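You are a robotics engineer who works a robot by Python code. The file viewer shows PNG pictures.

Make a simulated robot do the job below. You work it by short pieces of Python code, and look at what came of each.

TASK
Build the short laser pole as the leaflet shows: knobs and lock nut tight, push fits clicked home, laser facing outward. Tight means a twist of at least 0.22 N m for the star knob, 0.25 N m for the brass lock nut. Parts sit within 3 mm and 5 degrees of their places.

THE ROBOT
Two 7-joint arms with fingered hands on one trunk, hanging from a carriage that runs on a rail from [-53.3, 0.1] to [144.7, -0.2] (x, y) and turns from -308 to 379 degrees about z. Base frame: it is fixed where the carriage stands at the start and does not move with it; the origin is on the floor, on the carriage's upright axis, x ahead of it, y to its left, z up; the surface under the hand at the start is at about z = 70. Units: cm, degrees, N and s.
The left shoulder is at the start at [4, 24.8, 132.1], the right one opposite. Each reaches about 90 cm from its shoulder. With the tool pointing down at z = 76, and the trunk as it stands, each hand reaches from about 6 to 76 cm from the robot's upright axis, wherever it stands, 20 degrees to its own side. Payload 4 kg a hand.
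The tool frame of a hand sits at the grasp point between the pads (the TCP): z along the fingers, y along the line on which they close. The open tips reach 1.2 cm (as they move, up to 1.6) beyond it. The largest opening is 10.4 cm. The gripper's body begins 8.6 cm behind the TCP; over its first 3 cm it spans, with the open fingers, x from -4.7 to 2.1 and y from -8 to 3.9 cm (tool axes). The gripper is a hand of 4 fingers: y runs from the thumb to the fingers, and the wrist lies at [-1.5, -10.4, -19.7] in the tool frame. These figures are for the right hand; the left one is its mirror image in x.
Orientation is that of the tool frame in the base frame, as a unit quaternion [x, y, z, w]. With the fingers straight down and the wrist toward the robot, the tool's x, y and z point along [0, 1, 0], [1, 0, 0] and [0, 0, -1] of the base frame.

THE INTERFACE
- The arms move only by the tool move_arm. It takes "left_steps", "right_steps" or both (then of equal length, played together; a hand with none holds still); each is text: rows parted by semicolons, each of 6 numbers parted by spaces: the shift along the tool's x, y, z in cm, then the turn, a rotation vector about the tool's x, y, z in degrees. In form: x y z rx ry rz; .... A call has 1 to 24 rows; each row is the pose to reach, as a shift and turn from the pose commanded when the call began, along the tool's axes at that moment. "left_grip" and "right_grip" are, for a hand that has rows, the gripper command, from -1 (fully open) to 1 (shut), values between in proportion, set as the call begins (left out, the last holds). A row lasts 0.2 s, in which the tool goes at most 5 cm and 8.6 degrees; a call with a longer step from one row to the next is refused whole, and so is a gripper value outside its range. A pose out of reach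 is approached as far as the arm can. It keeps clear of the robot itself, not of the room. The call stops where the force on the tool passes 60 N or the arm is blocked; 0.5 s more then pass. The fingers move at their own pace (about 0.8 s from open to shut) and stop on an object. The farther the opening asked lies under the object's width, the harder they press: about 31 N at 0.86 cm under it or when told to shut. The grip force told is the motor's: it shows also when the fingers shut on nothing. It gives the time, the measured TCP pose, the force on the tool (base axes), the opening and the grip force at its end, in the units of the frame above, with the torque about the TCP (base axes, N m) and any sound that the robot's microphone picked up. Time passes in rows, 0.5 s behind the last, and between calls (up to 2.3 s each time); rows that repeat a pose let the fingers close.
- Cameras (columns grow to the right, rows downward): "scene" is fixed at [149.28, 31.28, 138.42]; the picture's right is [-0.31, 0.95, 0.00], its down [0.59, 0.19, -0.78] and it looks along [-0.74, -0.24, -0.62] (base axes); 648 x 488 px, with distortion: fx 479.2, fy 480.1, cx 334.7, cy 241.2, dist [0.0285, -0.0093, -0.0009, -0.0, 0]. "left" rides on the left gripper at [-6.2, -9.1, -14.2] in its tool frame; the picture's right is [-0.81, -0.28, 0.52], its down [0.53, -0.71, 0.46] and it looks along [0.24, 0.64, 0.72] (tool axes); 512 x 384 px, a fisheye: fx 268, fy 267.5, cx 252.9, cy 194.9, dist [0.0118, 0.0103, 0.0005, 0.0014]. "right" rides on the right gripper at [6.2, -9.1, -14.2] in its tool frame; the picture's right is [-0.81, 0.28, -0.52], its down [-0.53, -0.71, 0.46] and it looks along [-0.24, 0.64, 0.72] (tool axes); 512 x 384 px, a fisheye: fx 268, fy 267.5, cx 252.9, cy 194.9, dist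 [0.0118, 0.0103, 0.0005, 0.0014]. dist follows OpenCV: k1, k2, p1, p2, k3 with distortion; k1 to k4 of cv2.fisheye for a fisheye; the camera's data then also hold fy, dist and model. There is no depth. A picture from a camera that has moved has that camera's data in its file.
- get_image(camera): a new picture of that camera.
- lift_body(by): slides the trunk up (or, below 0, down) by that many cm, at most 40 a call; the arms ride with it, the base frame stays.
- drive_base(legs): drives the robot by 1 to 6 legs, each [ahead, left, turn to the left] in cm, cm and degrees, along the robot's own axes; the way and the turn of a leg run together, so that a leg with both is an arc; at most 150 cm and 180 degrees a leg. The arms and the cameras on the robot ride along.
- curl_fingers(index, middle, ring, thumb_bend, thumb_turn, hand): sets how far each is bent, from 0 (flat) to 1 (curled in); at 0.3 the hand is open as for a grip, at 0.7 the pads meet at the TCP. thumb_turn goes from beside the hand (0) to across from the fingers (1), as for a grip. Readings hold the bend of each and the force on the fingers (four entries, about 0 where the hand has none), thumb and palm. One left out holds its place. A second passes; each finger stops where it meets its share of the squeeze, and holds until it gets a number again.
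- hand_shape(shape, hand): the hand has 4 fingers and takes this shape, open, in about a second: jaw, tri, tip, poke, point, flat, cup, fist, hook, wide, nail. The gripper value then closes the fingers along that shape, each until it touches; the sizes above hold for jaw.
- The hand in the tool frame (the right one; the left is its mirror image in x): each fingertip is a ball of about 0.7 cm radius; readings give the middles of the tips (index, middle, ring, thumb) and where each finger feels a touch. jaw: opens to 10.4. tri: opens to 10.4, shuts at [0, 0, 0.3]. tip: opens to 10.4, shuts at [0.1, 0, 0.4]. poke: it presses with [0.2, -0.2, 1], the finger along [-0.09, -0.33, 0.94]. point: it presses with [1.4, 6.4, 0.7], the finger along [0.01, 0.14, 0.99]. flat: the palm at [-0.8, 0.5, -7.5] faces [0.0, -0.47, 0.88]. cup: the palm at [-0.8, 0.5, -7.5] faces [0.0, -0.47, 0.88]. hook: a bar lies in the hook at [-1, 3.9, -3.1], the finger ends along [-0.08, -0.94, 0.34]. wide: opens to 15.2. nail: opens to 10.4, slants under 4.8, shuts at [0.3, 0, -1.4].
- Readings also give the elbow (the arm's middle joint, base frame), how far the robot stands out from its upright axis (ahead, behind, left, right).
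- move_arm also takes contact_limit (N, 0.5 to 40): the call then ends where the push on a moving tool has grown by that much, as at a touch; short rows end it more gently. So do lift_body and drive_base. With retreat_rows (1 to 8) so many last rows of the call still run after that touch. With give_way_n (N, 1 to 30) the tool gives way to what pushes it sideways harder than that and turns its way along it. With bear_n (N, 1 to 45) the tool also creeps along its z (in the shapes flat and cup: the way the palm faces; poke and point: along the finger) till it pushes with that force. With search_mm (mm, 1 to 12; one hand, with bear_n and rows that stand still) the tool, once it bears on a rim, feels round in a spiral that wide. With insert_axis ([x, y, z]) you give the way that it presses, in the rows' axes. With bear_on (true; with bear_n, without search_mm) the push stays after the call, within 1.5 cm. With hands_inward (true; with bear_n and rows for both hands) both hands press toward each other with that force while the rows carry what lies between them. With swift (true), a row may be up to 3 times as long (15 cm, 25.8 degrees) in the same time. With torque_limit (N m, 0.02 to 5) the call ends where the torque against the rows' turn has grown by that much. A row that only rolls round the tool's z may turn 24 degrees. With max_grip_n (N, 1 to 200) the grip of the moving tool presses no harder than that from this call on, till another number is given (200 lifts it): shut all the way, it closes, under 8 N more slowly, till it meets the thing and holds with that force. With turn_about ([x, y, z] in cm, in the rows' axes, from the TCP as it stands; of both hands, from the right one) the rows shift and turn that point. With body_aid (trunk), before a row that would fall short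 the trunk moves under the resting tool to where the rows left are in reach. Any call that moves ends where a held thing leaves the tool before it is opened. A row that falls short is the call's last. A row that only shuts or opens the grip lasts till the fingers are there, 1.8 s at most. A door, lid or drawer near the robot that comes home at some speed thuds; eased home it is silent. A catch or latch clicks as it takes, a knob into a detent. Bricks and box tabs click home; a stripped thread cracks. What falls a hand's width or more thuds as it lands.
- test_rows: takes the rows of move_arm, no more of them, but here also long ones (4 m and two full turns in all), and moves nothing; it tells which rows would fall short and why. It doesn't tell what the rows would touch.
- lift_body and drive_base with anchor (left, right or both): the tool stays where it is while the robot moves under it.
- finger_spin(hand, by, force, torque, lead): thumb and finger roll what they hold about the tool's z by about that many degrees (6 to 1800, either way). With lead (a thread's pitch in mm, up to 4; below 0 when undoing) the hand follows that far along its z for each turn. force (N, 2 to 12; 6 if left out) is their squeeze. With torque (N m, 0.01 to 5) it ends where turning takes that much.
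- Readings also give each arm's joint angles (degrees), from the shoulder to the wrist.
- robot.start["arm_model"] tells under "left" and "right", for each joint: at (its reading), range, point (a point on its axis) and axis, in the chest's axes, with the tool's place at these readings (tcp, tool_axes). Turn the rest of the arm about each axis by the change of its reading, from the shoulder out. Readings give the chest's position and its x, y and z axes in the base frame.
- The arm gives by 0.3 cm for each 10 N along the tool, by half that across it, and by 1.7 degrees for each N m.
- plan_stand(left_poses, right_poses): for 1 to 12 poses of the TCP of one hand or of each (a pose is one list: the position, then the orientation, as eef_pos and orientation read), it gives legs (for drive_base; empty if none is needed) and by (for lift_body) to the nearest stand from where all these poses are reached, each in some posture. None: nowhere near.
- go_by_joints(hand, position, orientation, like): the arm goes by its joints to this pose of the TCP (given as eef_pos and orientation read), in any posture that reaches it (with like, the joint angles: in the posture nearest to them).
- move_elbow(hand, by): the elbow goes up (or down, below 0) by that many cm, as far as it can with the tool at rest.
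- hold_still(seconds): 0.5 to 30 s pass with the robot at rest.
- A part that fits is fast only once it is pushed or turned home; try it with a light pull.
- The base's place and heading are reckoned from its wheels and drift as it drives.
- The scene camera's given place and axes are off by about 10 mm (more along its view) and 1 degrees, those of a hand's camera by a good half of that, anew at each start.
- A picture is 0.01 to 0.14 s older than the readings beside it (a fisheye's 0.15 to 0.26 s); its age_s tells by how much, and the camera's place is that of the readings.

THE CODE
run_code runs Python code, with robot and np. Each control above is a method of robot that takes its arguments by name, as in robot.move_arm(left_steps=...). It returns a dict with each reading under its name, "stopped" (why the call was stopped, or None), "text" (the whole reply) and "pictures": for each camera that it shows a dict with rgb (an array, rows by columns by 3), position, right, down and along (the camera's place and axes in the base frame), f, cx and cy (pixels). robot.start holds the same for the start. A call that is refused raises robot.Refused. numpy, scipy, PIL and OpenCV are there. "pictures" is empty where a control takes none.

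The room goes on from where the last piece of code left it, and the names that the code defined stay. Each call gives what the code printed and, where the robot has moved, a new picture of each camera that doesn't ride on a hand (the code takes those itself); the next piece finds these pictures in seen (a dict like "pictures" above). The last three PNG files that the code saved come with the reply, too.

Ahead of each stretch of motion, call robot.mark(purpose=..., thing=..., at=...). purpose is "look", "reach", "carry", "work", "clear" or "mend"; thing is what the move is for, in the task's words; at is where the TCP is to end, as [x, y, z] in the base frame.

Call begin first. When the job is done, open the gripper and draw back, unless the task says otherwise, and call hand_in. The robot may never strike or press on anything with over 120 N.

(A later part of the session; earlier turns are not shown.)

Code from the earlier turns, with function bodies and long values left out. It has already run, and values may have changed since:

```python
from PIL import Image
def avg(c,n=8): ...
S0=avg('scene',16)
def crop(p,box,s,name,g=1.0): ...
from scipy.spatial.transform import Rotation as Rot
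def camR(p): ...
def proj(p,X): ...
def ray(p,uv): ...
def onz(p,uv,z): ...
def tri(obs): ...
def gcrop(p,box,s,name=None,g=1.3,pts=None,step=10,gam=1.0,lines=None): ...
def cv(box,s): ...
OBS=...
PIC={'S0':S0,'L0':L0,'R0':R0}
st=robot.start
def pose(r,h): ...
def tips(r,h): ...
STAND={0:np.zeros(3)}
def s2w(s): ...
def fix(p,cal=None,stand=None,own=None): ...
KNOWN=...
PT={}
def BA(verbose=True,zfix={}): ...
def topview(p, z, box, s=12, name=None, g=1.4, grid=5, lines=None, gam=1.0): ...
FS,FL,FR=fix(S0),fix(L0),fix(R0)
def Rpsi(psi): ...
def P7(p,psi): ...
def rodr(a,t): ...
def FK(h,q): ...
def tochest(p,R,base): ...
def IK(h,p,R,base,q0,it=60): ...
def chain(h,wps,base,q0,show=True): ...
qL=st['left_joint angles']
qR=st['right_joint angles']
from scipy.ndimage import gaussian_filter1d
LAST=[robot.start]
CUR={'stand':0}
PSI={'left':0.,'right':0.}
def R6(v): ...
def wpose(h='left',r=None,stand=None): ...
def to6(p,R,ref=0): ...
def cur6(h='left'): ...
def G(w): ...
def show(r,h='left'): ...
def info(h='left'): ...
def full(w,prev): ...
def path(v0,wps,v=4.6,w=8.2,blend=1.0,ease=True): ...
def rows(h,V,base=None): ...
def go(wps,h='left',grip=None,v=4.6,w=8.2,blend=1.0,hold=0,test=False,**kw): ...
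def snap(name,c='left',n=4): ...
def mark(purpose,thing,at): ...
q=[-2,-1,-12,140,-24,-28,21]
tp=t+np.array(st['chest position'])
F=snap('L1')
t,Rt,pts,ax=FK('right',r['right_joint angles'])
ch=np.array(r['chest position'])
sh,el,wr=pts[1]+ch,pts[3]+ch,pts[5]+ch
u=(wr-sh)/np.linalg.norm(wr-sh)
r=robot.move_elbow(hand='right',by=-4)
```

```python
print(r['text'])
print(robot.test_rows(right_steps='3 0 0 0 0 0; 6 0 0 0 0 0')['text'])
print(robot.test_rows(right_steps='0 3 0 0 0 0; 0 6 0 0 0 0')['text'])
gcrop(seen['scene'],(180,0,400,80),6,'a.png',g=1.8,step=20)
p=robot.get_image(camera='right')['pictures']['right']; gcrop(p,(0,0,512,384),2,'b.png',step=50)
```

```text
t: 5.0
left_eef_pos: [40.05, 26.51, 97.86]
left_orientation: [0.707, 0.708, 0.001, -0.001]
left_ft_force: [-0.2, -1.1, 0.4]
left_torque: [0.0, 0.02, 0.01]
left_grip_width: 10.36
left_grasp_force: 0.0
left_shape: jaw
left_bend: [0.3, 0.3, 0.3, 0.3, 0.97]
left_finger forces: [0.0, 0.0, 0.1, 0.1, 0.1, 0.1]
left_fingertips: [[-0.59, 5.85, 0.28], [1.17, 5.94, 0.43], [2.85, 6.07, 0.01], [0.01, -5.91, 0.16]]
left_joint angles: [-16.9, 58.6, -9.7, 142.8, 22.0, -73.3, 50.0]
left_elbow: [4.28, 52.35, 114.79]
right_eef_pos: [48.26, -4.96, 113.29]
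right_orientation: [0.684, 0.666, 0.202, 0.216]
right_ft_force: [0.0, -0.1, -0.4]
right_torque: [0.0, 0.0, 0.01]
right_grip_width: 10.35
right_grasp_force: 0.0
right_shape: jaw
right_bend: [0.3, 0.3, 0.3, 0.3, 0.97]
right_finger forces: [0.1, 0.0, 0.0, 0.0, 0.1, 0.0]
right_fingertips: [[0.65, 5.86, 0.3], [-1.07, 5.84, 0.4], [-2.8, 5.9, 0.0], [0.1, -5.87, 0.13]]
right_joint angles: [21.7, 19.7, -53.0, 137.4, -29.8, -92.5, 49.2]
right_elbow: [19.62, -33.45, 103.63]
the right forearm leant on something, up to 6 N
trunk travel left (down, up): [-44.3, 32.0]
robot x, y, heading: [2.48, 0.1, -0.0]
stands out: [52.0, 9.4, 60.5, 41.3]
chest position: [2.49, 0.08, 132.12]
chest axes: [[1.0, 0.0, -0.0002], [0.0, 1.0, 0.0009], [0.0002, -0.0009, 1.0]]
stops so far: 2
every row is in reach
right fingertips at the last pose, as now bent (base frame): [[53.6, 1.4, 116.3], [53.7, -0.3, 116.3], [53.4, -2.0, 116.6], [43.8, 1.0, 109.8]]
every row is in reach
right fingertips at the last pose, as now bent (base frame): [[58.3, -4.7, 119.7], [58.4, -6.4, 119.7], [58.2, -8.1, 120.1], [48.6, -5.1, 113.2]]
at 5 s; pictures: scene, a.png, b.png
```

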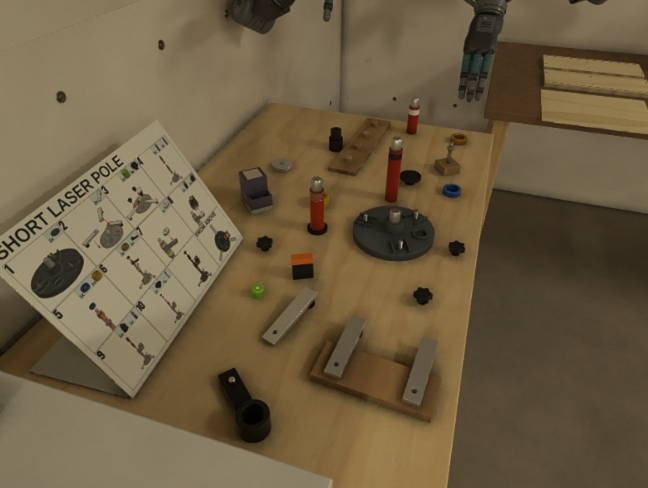

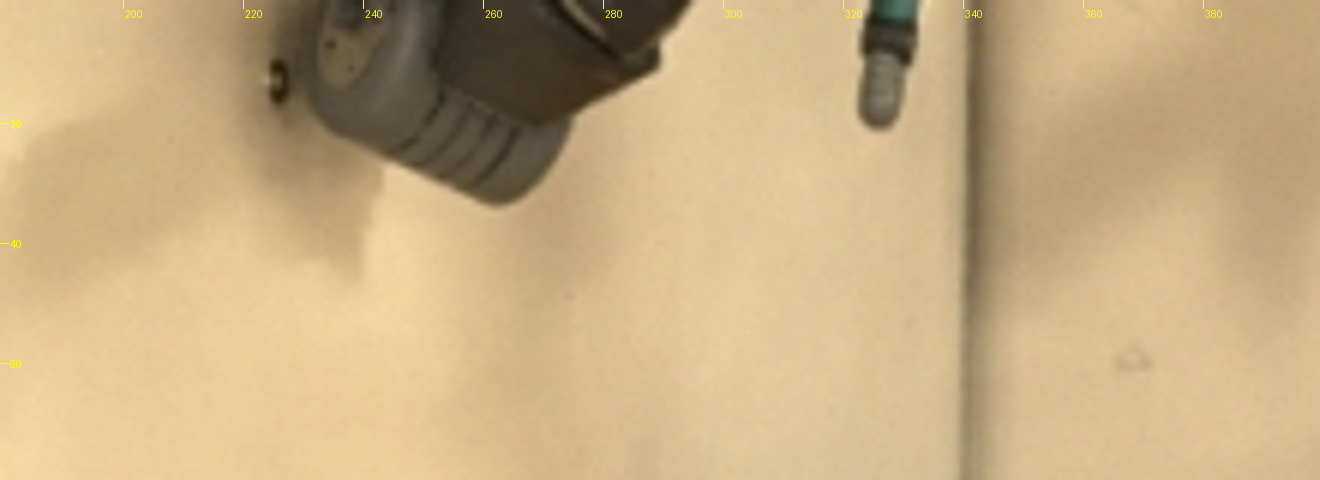

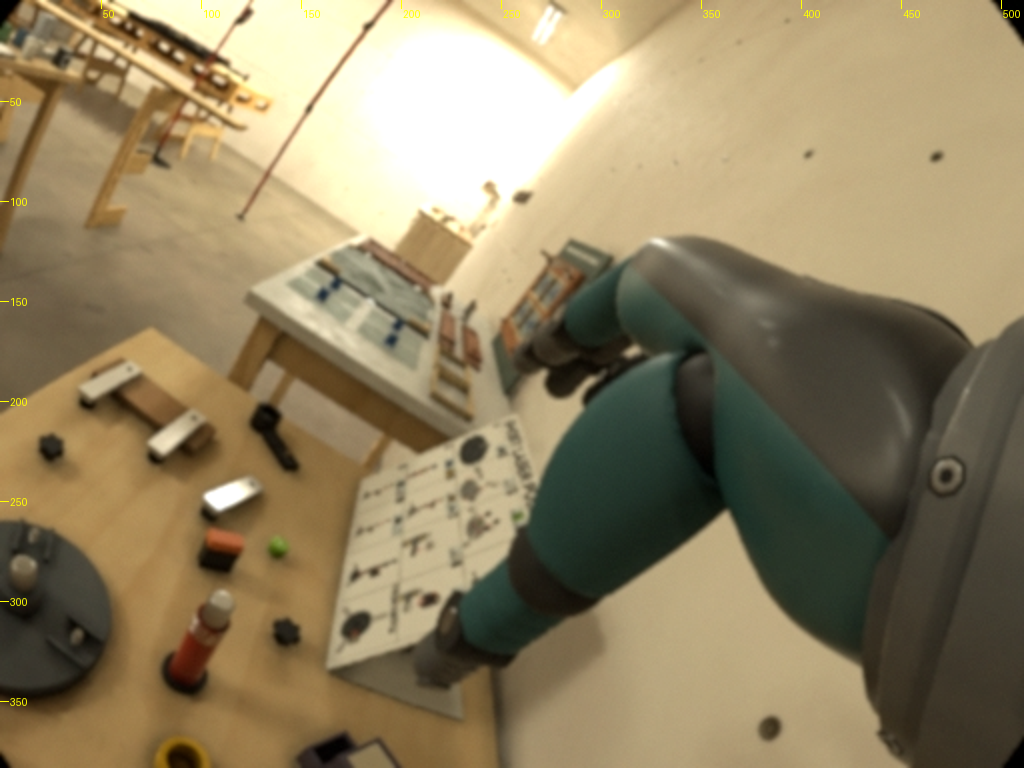

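```python
qs=np.array(qR); qn=np.array([21.8,19.8,-53.1,137.3,-29.8,-92.5,49.3])
def family(h,q,n=40,sg=1):
    t0,R0_,_,_=FK(h,q); q=np.array(q,float); out=[]; prev=None
    for i in range(n):
        t,Rt,pts,ax=FK(h,q); J=np.r_[np.cross(ax,t-pts).T,20*ax.T]; nv=np.linalg.svd(J)[2][-1]
        if prev is None: nv*=np.sign(nv[1])*sg
        elif nv@prev<0: nv=-nv
        prev=nv; q=q+nv*5
        for k in range(3):
            t,Rt,pts,ax=FK(h,q); J=np.r_[np.cross(ax,t-pts).T,20*ax.T]; q=q+np.degrees(np.linalg.pinv(J)@np.r_[t0-t,20*Rot.from_matrix(R0_@Rt.T).as_rotvec()])
        out.append((q.copy(),pts[3]))
    return out
for qq,e in family('right',[-2,-1,-12,140,-24,-28,21],48)[::3]: print(qq.round(0),e.round(0),((qn-qs)/(qq-qs)).round(2))
print()
for qq,e in family('right',qn,12,-1): print(qq.round(0),e.round(0))
```

```text
[ -2.   1. -13. 140. -26. -29.  25.] [  6. -25. -33.] [ 7.41  6.   -0.93  0.32  2.39  0.09  7.09]
[  0.   8. -15. 140. -33. -32.  36.] [  7. -28. -32.] [ 5.14  2.16 -1.02  0.32  0.66  0.1   1.9 ]
[  2.  15. -17. 140. -38. -36.  46.] [  8. -32. -31.] [ 3.65  1.26 -1.18  0.32  0.41  0.11  1.12]
[  5.  23. -20. 140. -42. -41.  56.] [ 10. -37. -30.] [ 2.62  0.87 -1.46  0.32  0.32  0.11  0.81]
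[  9.  32. -25. 140. -44. -47.  65.] [ 11. -41. -27.] [ 1.9   0.65 -2.15  0.32  0.29  0.13  0.65]
[ 14.  40. -30. 140. -45. -53.  73.] [ 13. -44. -24.] [ 1.39  0.53 -5.48  0.32  0.27  0.14  0.55]
[ 21.  47. -37. 140. -45. -59.  80.] [ 15. -47. -21.] [1.04 0.45 5.87 0.32 0.27 0.17 0.48]
[ 29.  53. -45. 140. -45. -64.  86.] [ 16. -49. -18.] [0.8  0.4  1.7  0.32 0.28 0.19 0.44]
[ 38.  57. -54. 140. -44. -69.  90.] [ 17. -51. -14.] [0.63 0.37 0.95 0.32 0.3  0.22 0.41]
[ 47.  60. -64. 140. -43. -72.  95.] [ 18. -52. -12.] [0.52 0.36 0.65 0.32 0.31 0.25 0.39]
[ 57.  62. -74. 140. -41. -76.  98.] [ 19. -52.  -9.] [0.43 0.35 0.48 0.32 0.34 0.28 0.37]
[ 67.  63. -84. 140. -40. -79. 102.] [ 20. -52.  -7.] [0.37 0.34 0.39 0.32 0.36 0.32 0.35]
[ 77.  63. -94. 140. -39. -81. 105.] [ 21. -52.  -4.] [0.33 0.34 0.32 0.32 0.4  0.37 0.34]
[  87.   62. -104.  140.  -37.  -84.  108.] [ 22. -52.  -2.] [0.29 0.35 0.28 0.32 0.44 0.44 0.33]
[  97.   61. -114.  140.  -35.  -87.  112.] [ 22. -52.   1.] [0.26 0.35 0.24 0.32 0.52 0.53 0.31]
[ 106.   58. -124.  140.  -33.  -90.  117.] [ 23. -51.   4.] [0.24 0.37 0.22 0.32 0.64 0.7  0.3 ]

[ 19.  18. -51. 137. -31. -91.  47.] [ 16. -32. -29.]
[ 17.  16. -50. 137. -33. -89.  44.] [ 15. -31. -30.]
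[ 14.  14. -48. 137. -34. -88.  42.] [ 14. -30. -31.]
[ 12.  11. -46. 137. -36. -86.  39.] [ 13. -29. -31.]
[  9.   9. -45. 137. -37. -84.  37.] [ 11. -28. -32.]
[  7.   7. -44. 137. -38. -82.  34.] [ 10. -27. -32.]
[  4.   4. -42. 137. -39. -80.  32.] [  9. -25. -32.]
[  2.   2. -41. 137. -40. -78.  29.] [  8. -24. -32.]
[ -0.  -1. -40. 137. -41. -76.  27.] [  6. -22. -32.]
[ -2.  -4. -39. 137. -42. -74.  24.] [  5. -21. -32.]
[ -5.  -6. -38. 137. -43. -72.  21.] [  4. -19. -32.]
[ -7.  -9. -38. 137. -44. -69.  19.] [  3. -18. -32.]
at 5 s; pictures: none, as the robot has not moved
```

```python
def ony(p,uv,y):
    r=ray(p,uv); o=np.array(p['position']); return np.squeeze(o+r*((y-o[1])/r[:,1])[:,None])
print('corner',ony(FS,(340,60),-41.2),ony(FS,(341,100),-41.2))
print('leaflet',[ony(FS,(158,120),y) for y in (-28,-31,-34)])
print(robot.plan_stand(left_poses=[P7([30,60,90],90),P7([0,20,75],90)],right_poses=[P7([100,60,90],90),P7([140,20,90],90)]))
for base in [(70,90,132)]:
    print('right'); chain('right',[[75,46,113,90],[96,29.5,72.7,266],[73,22,72.7,114.5],[96,16.5,72.7,266],[51,24,72.7,234.5],[92,5,72,74],[60,5,72.7,174.5]],base,qn)
    print('left'); chain('left',[[44,37,98,90],[63,31,72,90],[75,-8,72,0],[88,-4,72,-30],[92,5,72,-105],[60,5,72.7,-5.5],[12,26,71,120],[59,-18,76,0]],base,qL)
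```

```text
corner [-85.79 -41.2   56.94] [-88.76 -41.2   35.19]
leaflet [array([ 75.56, -28.  ,  97.12]), array([ 71.85, -31.  ,  95.06]), array([ 68.15, -34.  ,  93.  ])]
{'stopped': None, 'text': 'legs: [[60.1, -0.06, 0.0], [0.0, 0.0, 90.0]]\nby: -20.0', 'legs': [[60.1, -0.06, 0.0], [0.0, 0.0, 90.0]], 'by': -20.0, 'pictures': {}}
right
[ 75.  46. 113.  90.] q [  34.    7.  -37.  126.    4. -114.   40.] err 3.4 el [ 97.  24. 106.]
[ 96.   29.5  72.7 266. ] q [  33.   45.  -77.   86.   78.  -86. -137.] err 0.0 el [116.  18. 111.]
[ 73.   22.   72.7 114.5] q [-32.  16. -39. 110. -26. -42.  28.] err 0.0 el [102. -11. 104.]
[ 96.   16.5  72.7 266. ] q [  31.   56.  -91.  106.   74.  -73. -125.] err 0.0 el [120.  15. 114.]
[ 51.   24.   72.7 234.5] q [ 32. -10. -83.  55.  71. -66. -88.] err 0.0 el [ 86.  21. 106.]
[92.  5. 72. 74.] q [-53.  43. -42. 115. -63. -57. 109.] err 0.0 el [115. -15. 115.]
[ 60.    5.   72.7 174.5] q [  4.  23. -92. 104.  -3. -44.  10.] err 0.0 el [105.   6. 101.]
left
[44. 37. 98. 90.] q [-17.  61. -11. 143.  22. -73.  53.] err 1.3 el [ 17.   2. 116.]
[63. 31. 72. 90.] q [-10.  24. -52. 104. -28. -60.  67.] err 0.0 el [ 34.   1. 102.]
[75. -8. 72.  0.] q [ -9.  30. -96. 105. -20. -40.  12.] err 0.0 el [ 31.  -1. 103.]
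[ 88.  -4.  72. -30.] q [  10.    4. -103.   88.   24.  -47.  -25.] err 0.0 el [ 46.   9. 100.]
[  92.    5.   72. -105.] q [  18.  -22.  -95.   42.   57.  -85. -115.] err 11.5 el [ 60.  13. 104.]
[60.   5.  72.7 -5.5] q [-15.  54. -67. 118.  28. -31. -38.] err 0.0 el [ 21.  -1. 111.]
[ 12.  26.  71. 120.] q [-41.  33.  19.  90.  25. -26.  26.] err 0.0 el [ 27. -11. 110.]
[ 59. -18.  76.   0.] q [ -65.    7.  -12.  143. -122.   28.   31.] err 70.1 el [ 42. -24. 116.]
at 5 s; pictures: scene
```

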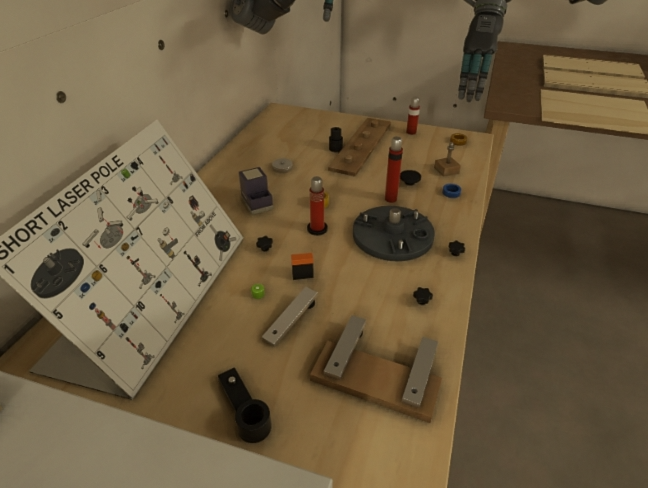

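```python
mark('mend','right forearm off the wall, on the way to the legs',[75,46,113])
r=robot.drive_base(legs=[[0,0,90],[0,-67.5,0]]); CUR['stand']=2; STAND[2]=np.zeros(3); PSI.update(left=90,right=90); show(r); show(r,'right'); print(r['robot x, y, heading'],r['chest position'])
PTS=np.array(list(PT.values()))
F=snap('L2'); gcrop(F,(0,0,512,384),2.5,'a.png',step=50,pts=proj(F,PTS))
F=snap('R2','right'); gcrop(F,(0,0,512,384),2.5,'b.png',step=50,pts=proj(F,PTS))
```

```text
t 12.9 stop: None | pose [44.82 38.26 98.04 88.4   0.    0.  ] F [0.0, -0.2, 0.6] T [0.01, 0.01, 0.02] w 10.36 gf 0.0
    {'the right forearm leant on something, up to 7 N': '', 'stops so far': 2}
t 12.9 stop: None | pose [ 76.59  45.81 113.26  86.88  34.26  -2.56] F [0.5, -1.3, -0.7] T [-0.01, -0.01, 0.02] w 10.35 gf 0.0
    {'the right forearm leant on something, up to 7 N': '', 'stops so far': 2}
[70.32, -0.43, 88.3] [70.24, -0.05, 132.16]
at 13 s; pictures: scene, a.png, b.png
```

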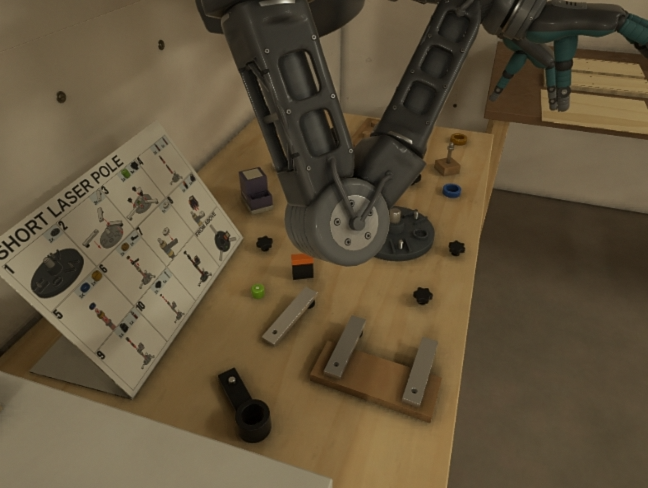

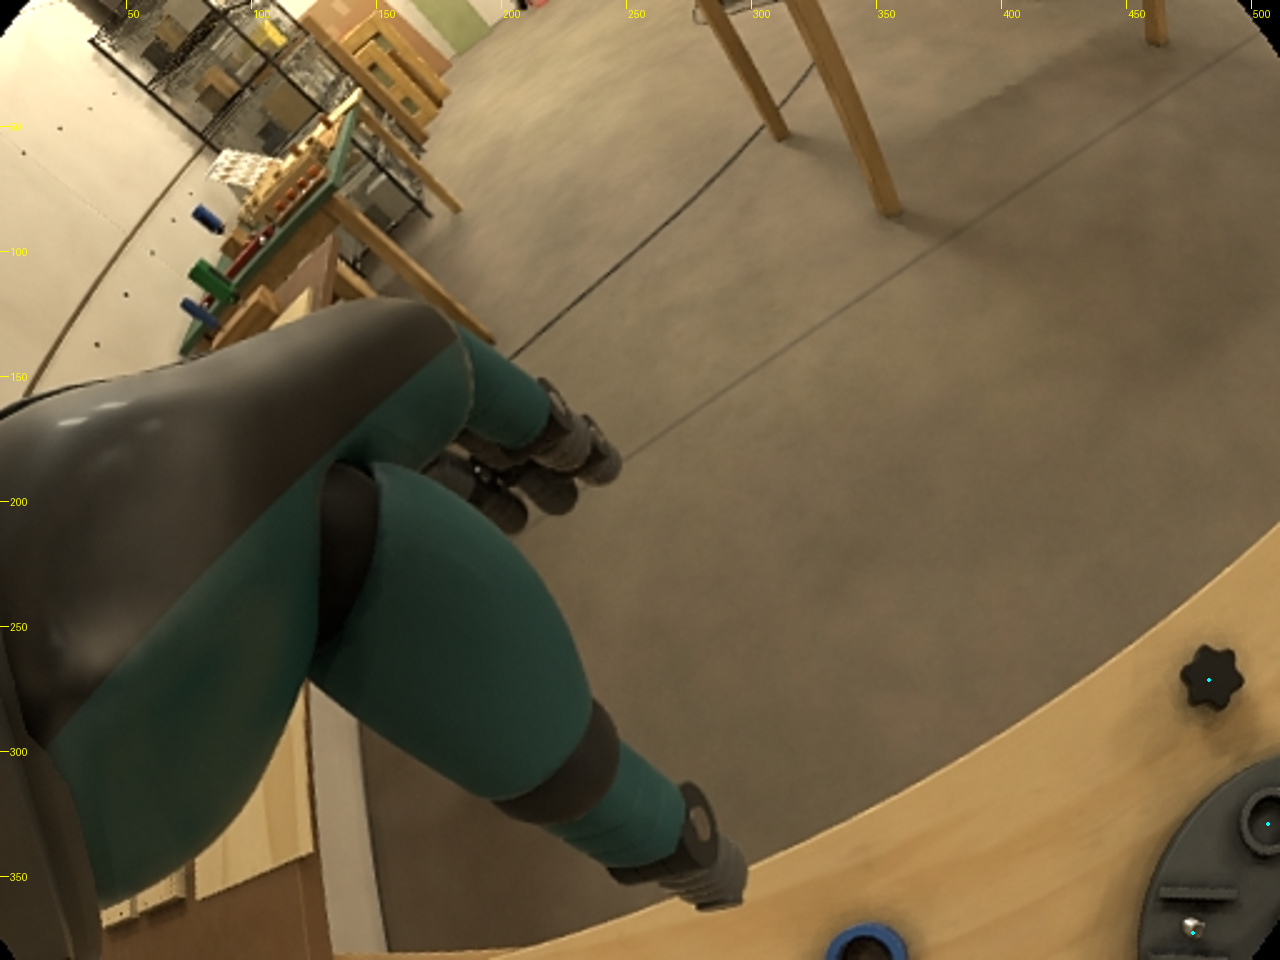

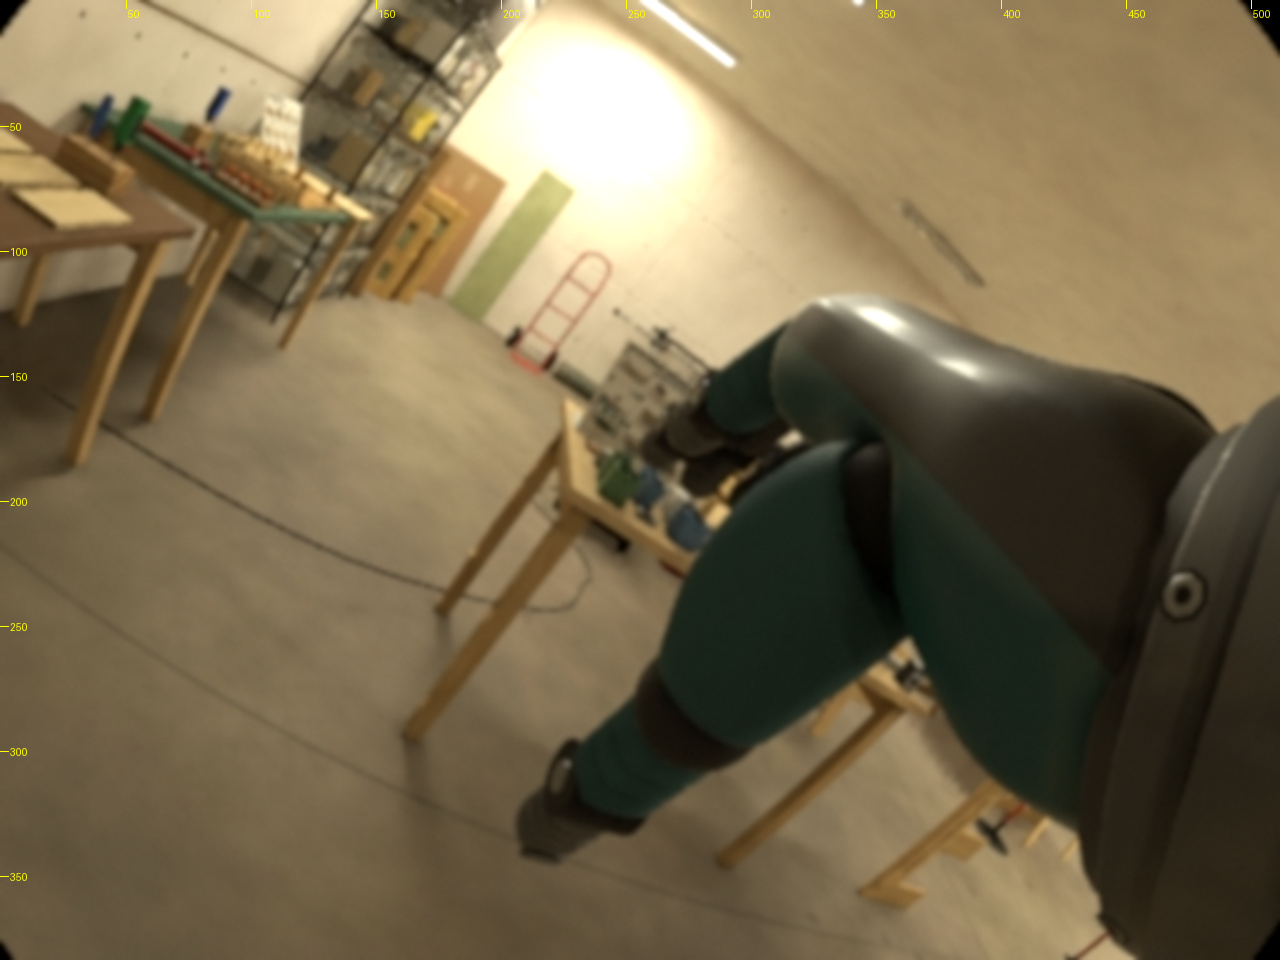

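```python
wp=[[88,40,98,170,8,0],[96.3,29.5,80.5,266.6]]
t=go(wp,'right',test=True)
if 'every row' in t:
    mark('reach','leg',wp[-1]); go(wp,'right',grip=G(5.5)); info('right')
    F=snap('R3','right'); gcrop(F,(0,0,512,384),2.5,'a.png',step=50,pts=proj(F,PTS))
```

```text
24 rows: every row is in reach
t 18.1 stop: None | pose [ 96.1   29.47  80.53 266.79   0.01   0.23] F [0.0, -0.4, -0.4] T [-0.02, 0.02, 0.03] w 5.37 gf 0.0
    {"right joints allow a turn about the tool's z of": [110.0, -100.0], 'stops so far': 2}
{'right_grip_width': 5.37, 'right_grasp_force': 0.0, 'right_shape': 'jaw', 'right_bend': [0.49, 0.49, 0.48, 0.51, 1.0], 'right_finger forces': [0.0, 0.0, 0.1, 0.0, 0.0, 0.0], 'right_fingertips': [[0.62, 3.4, 0.44], [-1.04, 3.57, 0.45], [-2.65, 3.67, 0.08], [-0.05, -3.6, 0.3]], 'right_joint angles': [34.3, 49.4, -71.3, 99.1, 79.5, -95.1, -131.6], 'right_elbow': [118.38, 16.69, 113.38]} [70.27, -0.04, 132.16]
at 18 s; pictures: scene, a.png
```

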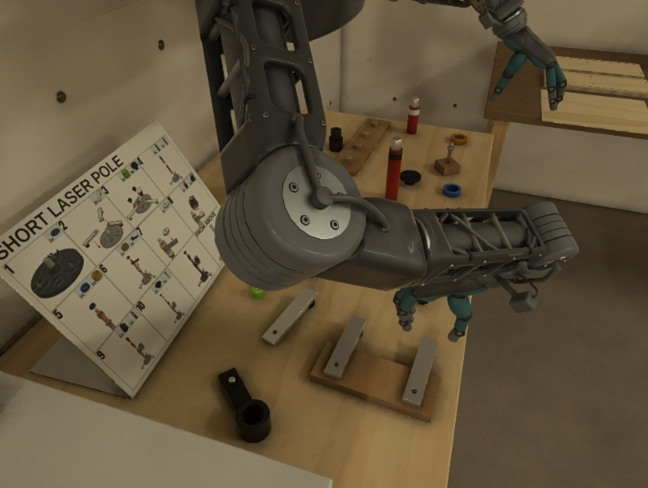

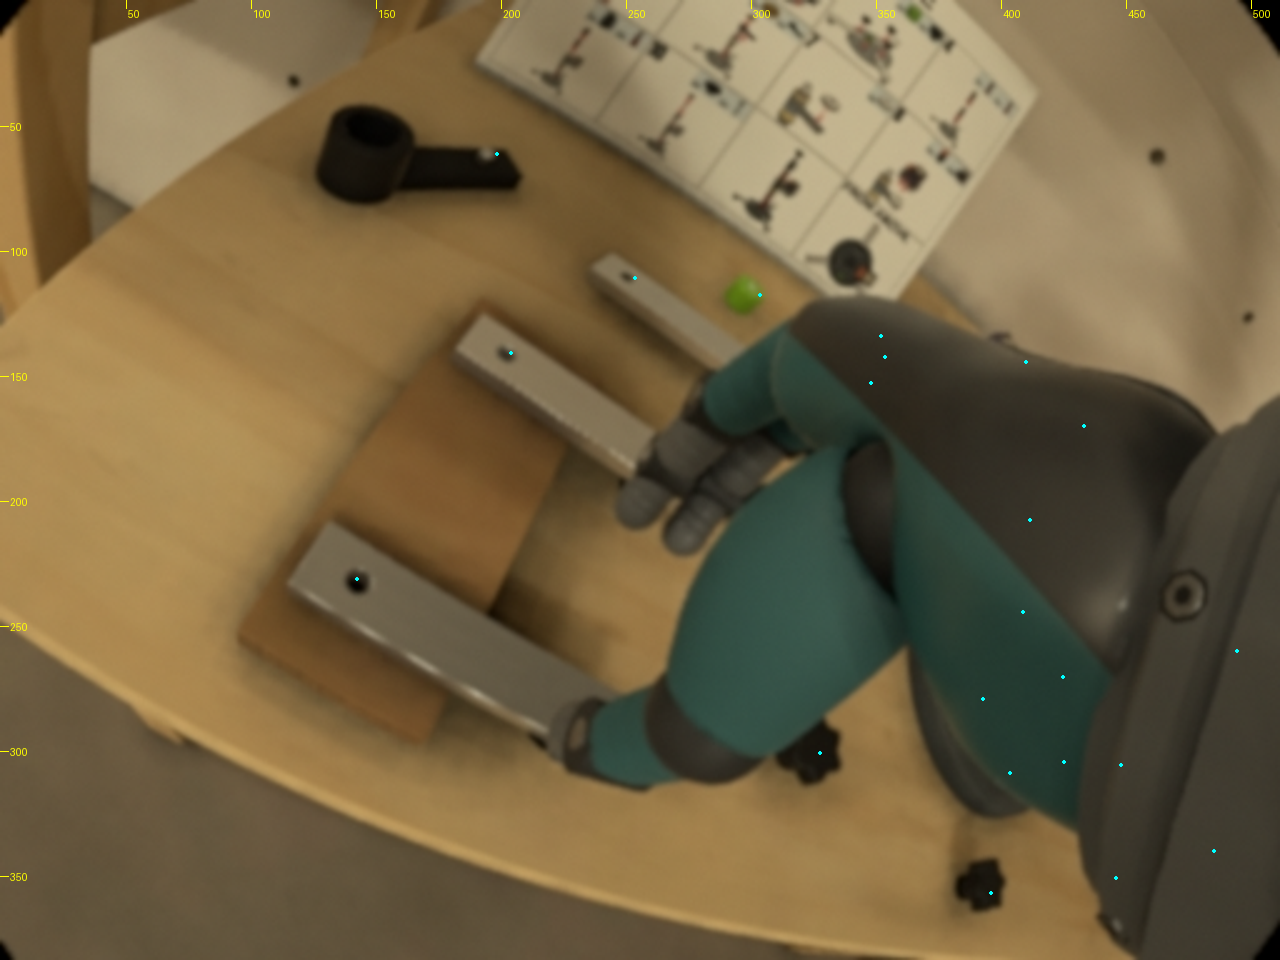

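```python
F=fix(PIC['R3'])
gcrop(F,(85,90,285,310),6,'a.png',step=20,g=1.7)
gcrop(F,(110,10,430,140),4.5,'b.png',step=20,g=1.7)
A=gcrop(F,(300,270,420,380),6,None,step=20,g=1.7); B=gcrop(fix(PIC['L2']),(420,250,512,384),6,None,step=20,g=1.7)
def side(ims,name):
    o=Image.new('RGB',(sum(i.width for i in ims),max(i.height for i in ims))); x=0
    for i in ims: o.paste(i,(x,0)); x+=i.width
    o.save(name)
side([A,B],'c.png')
```

```text
at 18 s; pictures: a.png, b.png, c.png
```

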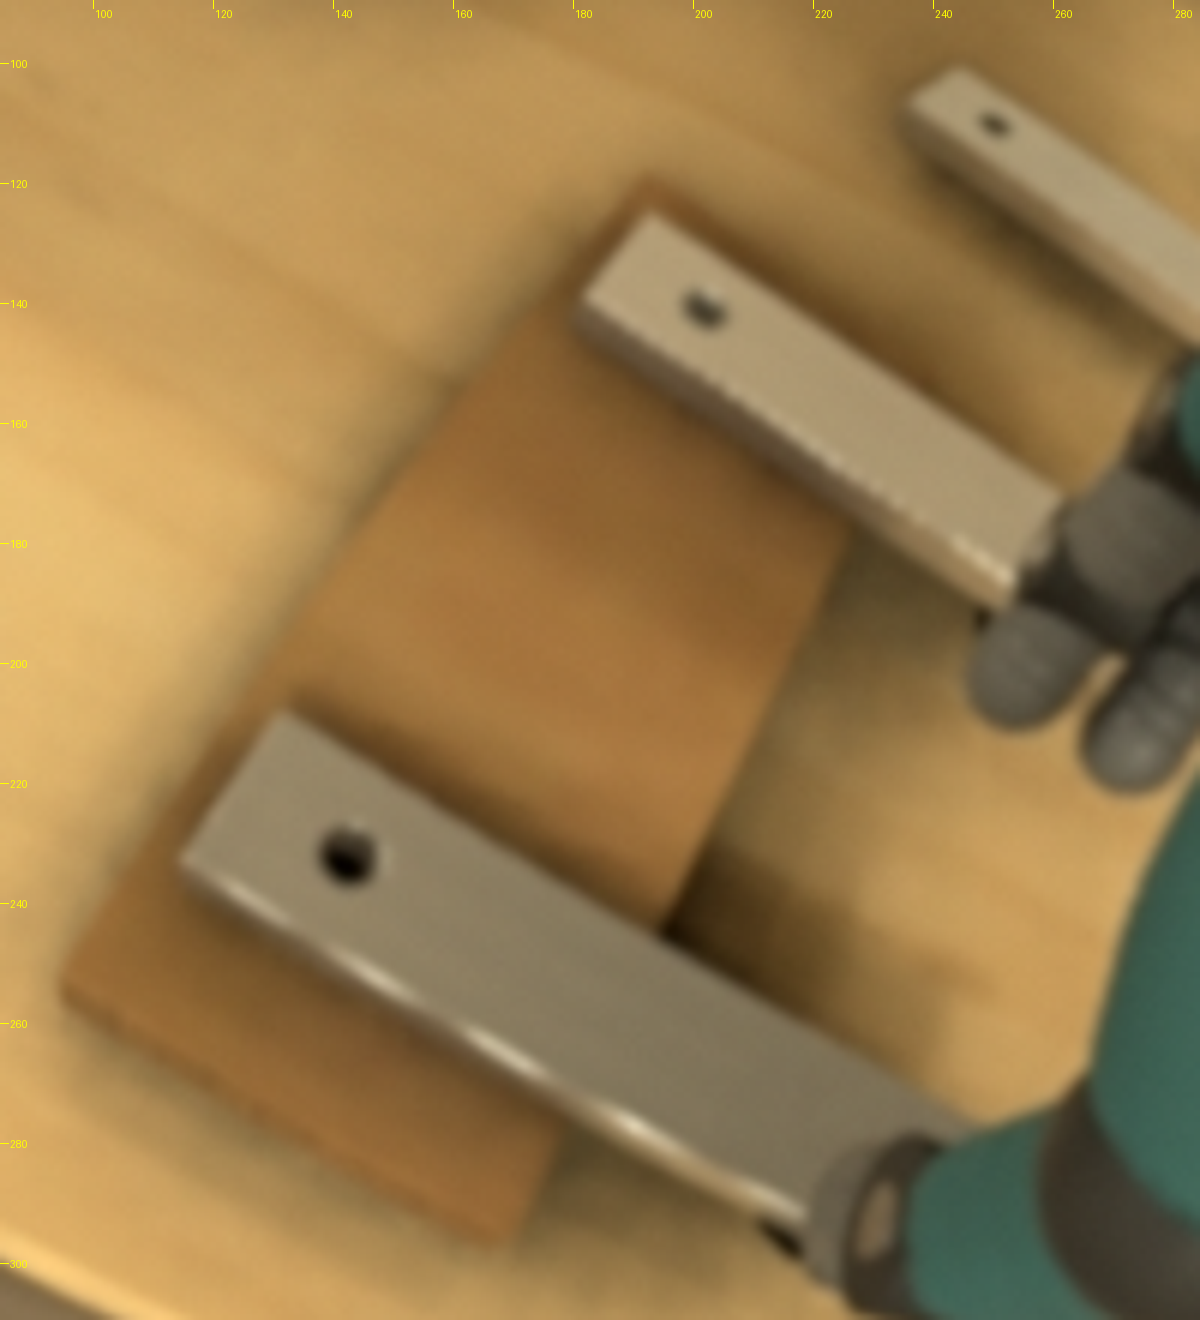

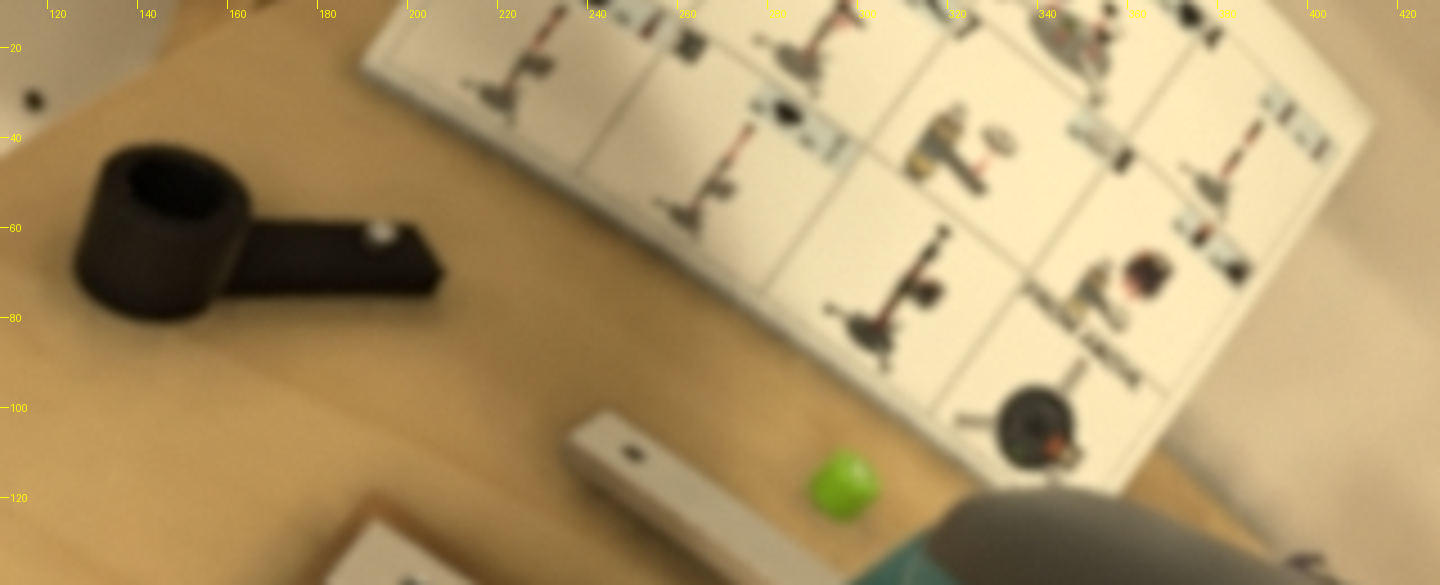

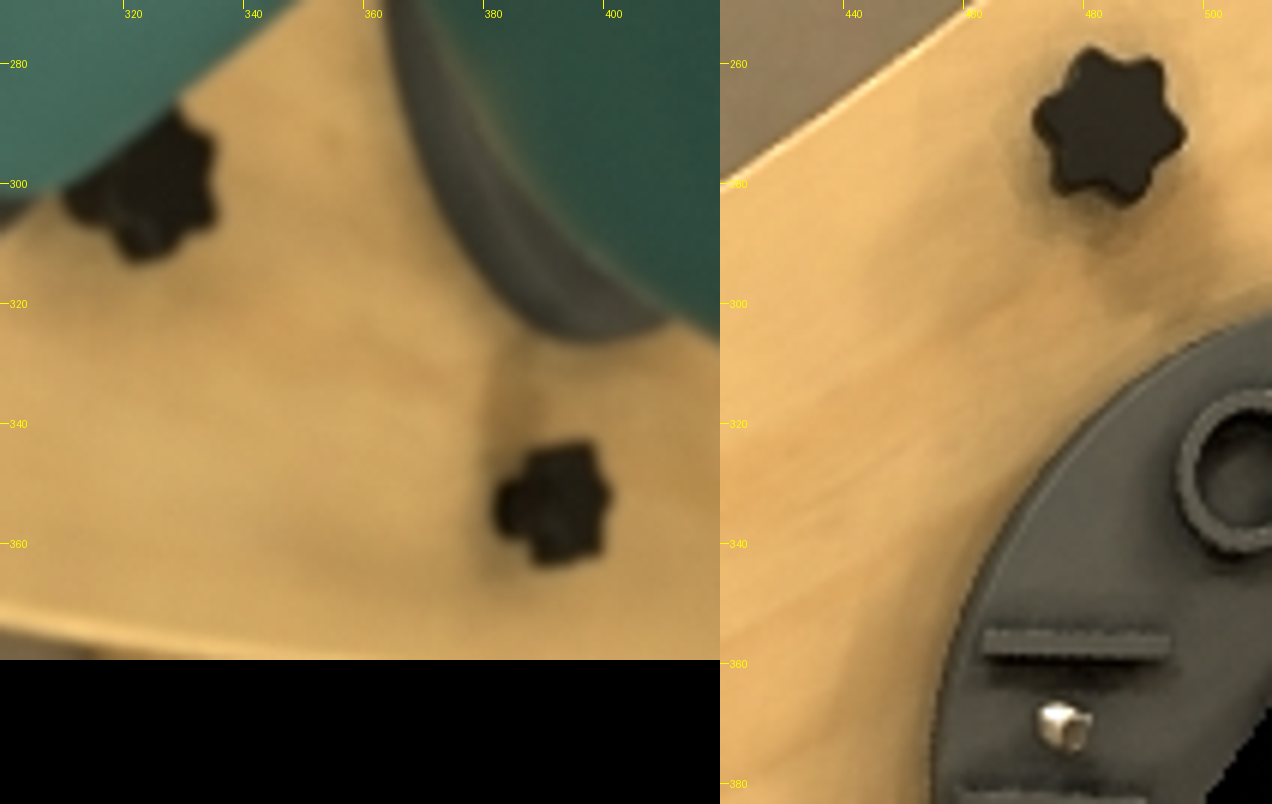

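```python
def add(n,box,s,d,x0=0):
    f=cv(box,s)
    for k,(x,y) in d.items(): OBS[k]=[o for o in OBS.get(k,[]) if o[0]!=n]+[(n,f(x-x0,y))]
add('R3',(85,90),6,{'leg3h':(348,856),'leg2h':(704,310),'leg1h':(995,124),'l3c1':(283,705),'l3c2':(178,857),'l2c1':(652,208),'l2c2':(578,298),'bd1':(648,172),'bd2':(58,985),'l1c1':(962,63),'l1c2':(904,102)})
add('S0',(200,230),5,{'l3c1':(1012,841),'l3c2':(1103,868),'l2c1':(620,703),'l2c2':(706,729),'bd1':(551,720),'bd2':(1155,930),'l1c1':(309,534),'l1c2':(373,568),'leafn':(0,0)}); OBS.pop('leafn')
add('R3',(110,10),4.5,{'brpin':(382,229),'vial':(850,470)})
add('R3',(300,270),6,{'knob1':(572,501)})
add('L2',(420,250),6,{'knob1':(1112,129),'socket':(1249,474),'studC':(1074,733)},720)
r=PIC['R3']['r']; Tt=tips(r,'right'); f=cv((85,90),6)
KNOWN+=[('R3',Tt[0],f(1018,677),2.),('R3',Tt[1],f(1132,747),2.)]
BA()
def rect(c,yaw,l0,l1,hw,z):
    d=np.array([np.cos(np.radians(yaw)),np.sin(np.radians(yaw))]); n=np.array([-d[1],d[0]])
    return np.array([np.r_[np.array(c[:2])+d*a+n*b,z] for a,b in [(l0,-hw),(l1,-hw),(l1,hw),(l0,hw),(l0,-hw)]])
def circ(c,r,z=None,n=48):
    a=np.linspace(0,2*np.pi,n+1); return np.c_[c[0]+r*np.cos(a),c[1]+r*np.sin(a),np.full(n+1,c[2] if z is None else z)]
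Ls=[rect(PT['leg3h'],-3,-11,1.85,1.4,0),rect(PT['leg2h'],-3.7,-11,1.85,1.4,0)]
side([topview(fix(PIC['R3']),PT['leg3h'][2],(87,108,11,35),32,lines=Ls,grid=2),topview(fix(S0),PT['leg3h'][2],(87,108,11,35),32,lines=Ls,grid=2)],'a.png')
```

```text
hubtop [61.35 16.96 76.69] S0:0.1 L0:0.3 R0:0.3
tube1top [47.23 13.42 86.74] S0:0.4 L0:0.2 R0:0.3
tube2top [64.74  0.02 83.52] S0:0.3 L0:0.5 R0:0.6
studA [67.35 19.75 73.6 ] S0:0.1 L0:0.4 R0:0.4
studB [60.55 10.16 73.59] S0:0.2 L0:0.7 R0:0.7
studC [55.67 20.96 73.72] S0:0.3 L0:0.2 L2:0.3
socket [61.85 23.06 72.44] S0:0.3 L0:0.4 R0:0.3 L2:0.3
yellow [54.79 -2.83 72.77] L0:0.0 R0:0.0
pad [38.06 16.43 72.  ] S0:0.1 L0:0.1 R0:0.1
blue [39.51 27.47 71.45] S0:0.1 L0:0.0
knob1 [63.56 31.24 72.12] S0:0.2 L0:0.6 R0:0.3 R3:0.1 L2:0.4
knob2 [80.1  26.74 72.08] S0:0.1 L0:0.3 R0:0.4
knob3 [75.1  -8.53 72.08] S0:0.0 R0:0.1
vial [88.49 -4.07 71.68] S0:1.0 L0:0.5 R0:1.0 R3:1.3
leg1h [97.13  3.24 71.36] S0:0.1 L0:0.1 R0:0.9 R3:0.4
leg2h [101.29  15.98  72.75] S0:0.2 L0:0.3 R0:0.4 R3:0.2
leg3h [102.24  28.95  72.73] S0:0.4 L0:0.5 R0:0.5 R3:0.3
brpin [108.71   0.88  72.04] S0:0.2 L0:0.6 R0:0.4 R3:0.2
pin [28.53 24.85 78.12] S0:0.0 L0:0.0
laser [ 58.83 -18.29  77.91] S0:0.3 L0:0.4 R0:0.6
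batt [80.59  2.38 75.2 ] S0:0.2 L0:0.5 R0:0.7
leafc [ 73.66 -14.52  70.52] S0:0.2 L0:0.2 R0:0.4
l3c1 [104.12  27.41  72.84] R3:0.5 S0:0.8
l3c2 [104.34  30.28  73.  ] R3:0.1 S0:0.2
l2c1 [103.18  14.51  72.91] R3:0.2 S0:0.3
l2c2 [103.39  17.51  72.92] R3:0.3 S0:0.5
bd1 [103.69  12.32  71.7 ] R3:0.1 S0:0.1
bd2 [105.09  32.32  71.65] R3:0.6 S0:1.1
l1c1 [98.57  1.36 71.06] R3:0.2 S0:0.3
l1c2 [99.37  4.17 71.02] R3:0.4 S0:0.5
{'scene': array([-0.9 , -0.44,  2.15, -0.26,  0.57, -0.34]), 'left': array([-0.05, -0.2 ,  1.45,  0.11, -0.18, -0.3 ]), 'right': array([ 0.22,  0.16,  0.14, -0.72,  0.5 , -0.37])} {0: array([0., 0., 0.]), 1: array([-0.,  0.,  0.]), 2: array([-0.44,  0.32, -0.71])} 42.83718599904383
at 18 s; pictures: a.png
```

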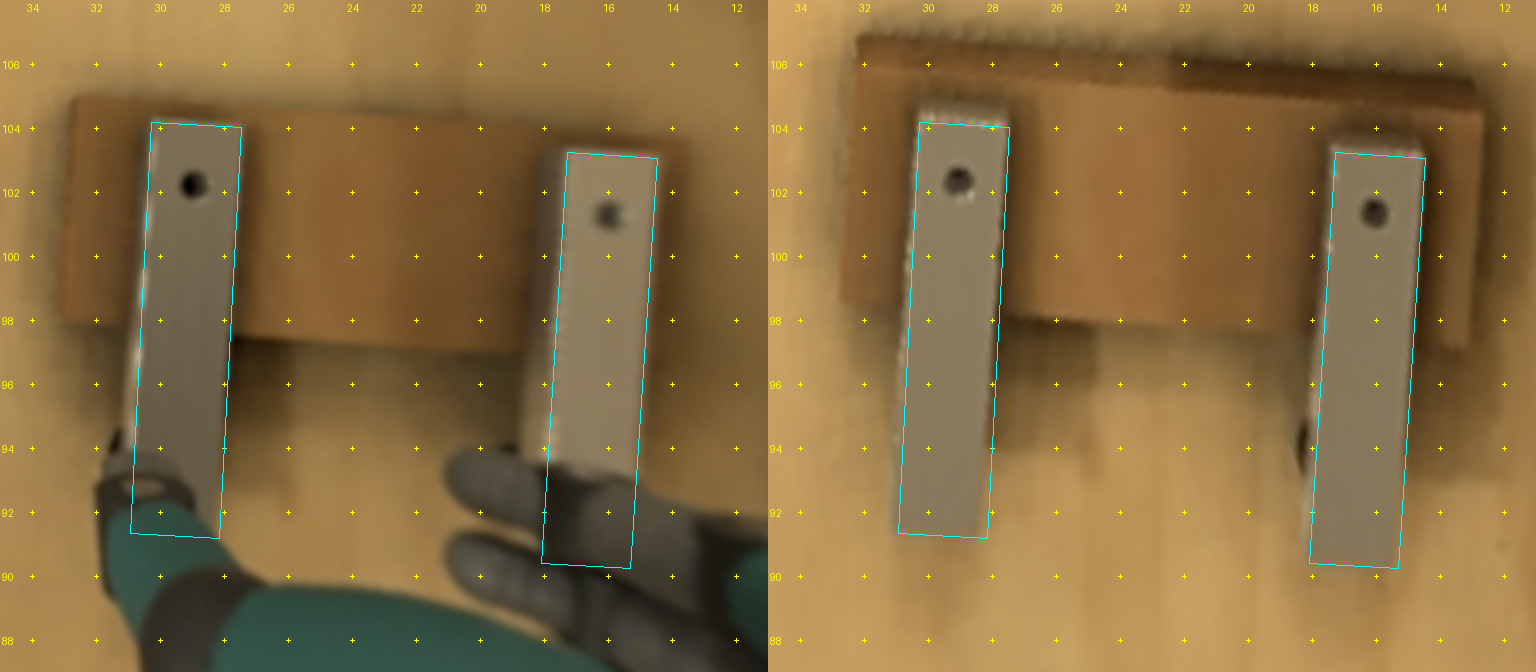

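```python
def dv(a): return np.array([np.cos(np.radians(a)),np.sin(np.radians(a)),0])
g=PT['leg3h']-6.05*dv(-3.2); g[2]=72.6
mark('reach','leg',g)
r=go([[*g,266.8]],'right',v=3)
def grip(h,val=1,n=None,rows_=1,**kw):
    a={h+'_steps':'; '.join(['0 0 0 0 0 0']*rows_),h+'_grip':val}
    if n: a['max_grip_n']=n
    r=robot.move_arm(**a,**kw); show(r,h); print('   tips',r[h+'_fingertips'],'ff',r[h+'_finger forces'],{k:v for k,v in r.items() if 'touch' in k}); return r
if not r['stopped']:
    r=grip('right',1,22)
    F=snap('R4','right'); gcrop(F,(60,100,360,384),4,'a.png',step=20,g=1.7,pts=proj(F,PT['leg3h']))
    print(r['text'])
```

```text
t 19.3 stop: None | pose [ 96.19  29.28  72.59 266.43  -0.12  -0.22] F [0.6, 0.0, -0.4] T [-0.01, 0.01, 0.03] w 5.37 gf 0.1
    {"right joints allow a turn about the tool's z of": [120.0, -100.0], 'stops so far': 2}
t 21.0 stop: None | pose [ 96.24  29.3   72.6  266.43  -0.01  -0.23] F [0.3, -0.1, 0.6] T [0.02, 0.02, 0.05] w 2.51 gf 22.0
    {"right joints allow a turn about the tool's z of": [120.0, -100.0], 'stops so far': 2}
   tips [[0.58, 1.94, 0.36], [-1.17, 1.79, 0.34], [-2.74, 1.71, 0.03], [0.07, -2.02, 0.26]] ff [6.1, 2.7, 1.8, 0.0, 10.6, 0.1] {'right_touch': [[0.62, 1.38, 0.47], [-1.01, 1.27, 0.35], [-2.7, 1.14, -0.06], [0.0, -1.49, 0.32]]}
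t: 21.0
left_eef_pos: [44.8, 38.33, 97.94]
left_orientation: [0.014, 1.0, 0.0, 0.0]
left_ft_force: [-0.3, -0.1, 0.8]
left_mean force: [0.06, 0.19, 0.07]
left_torque: [0.03, -0.02, 0.0]
left_grip_width: 10.36
left_grasp_force: 0.0
left_shape: jaw
left_bend: [0.3, 0.3, 0.3, 0.3, 0.97]
left_finger forces: [0.1, 0.0, 0.0, 0.0, 0.0, 0.0]
left_fingertips: [[-0.59, 5.85, 0.28], [1.17, 5.94, 0.43], [2.85, 6.07, 0.01], [0.01, -5.91, 0.16]]
left_joint angles: [-16.9, 58.6, -9.7, 142.8, 22.0, -73.2, 50.0]
left_elbow: [17.9, 3.18, 114.71]
right_eef_pos: [96.45, 29.55, 72.6]
right_orientation: [1.0, -0.025, 0.002, 0.0]
right_ft_force: [0.3, -0.1, 0.6]
right_mean force: [-0.24, 0.13, -0.12]
right_torque: [0.02, 0.02, 0.05]
right_grip_width: 2.51
right_grasp_force: 22.0
right_shape: jaw
right_bend: [0.61, 0.62, 0.63, 0.6, 1.0]
right_finger forces: [6.1, 2.7, 1.8, 0.0, 10.6, 0.1]
right_fingertips: [[0.58, 1.94, 0.36], [-1.17, 1.79, 0.34], [-2.74, 1.71, 0.03], [0.07, -2.02, 0.26]]
right_touch: [[0.62, 1.38, 0.47], [-1.01, 1.27, 0.35], [-2.7, 1.14, -0.06], [0.0, -1.49, 0.32]]
right_joint angles: [31.6, 42.2, -74.0, 84.5, 74.7, -89.3, -138.6]
right_elbow: [114.95, 16.88, 110.45]
right joints allow a turn about the tool's z of: [120.0, -100.0]
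trunk travel left (down, up): [-44.3, 32.0]
robot x, y, heading: [70.34, -0.43, 88.3]
stands out: [47.3, 9.4, 60.4, 52.2]
chest position: [70.27, -0.04, 132.15]
chest axes: [[0.0272, 0.9996, 0.0001], [-0.9996, 0.0272, 0.0], [0.0, -0.0001, 1.0]]
stops so far: 2
at 21 s; pictures: scene, a.png
```

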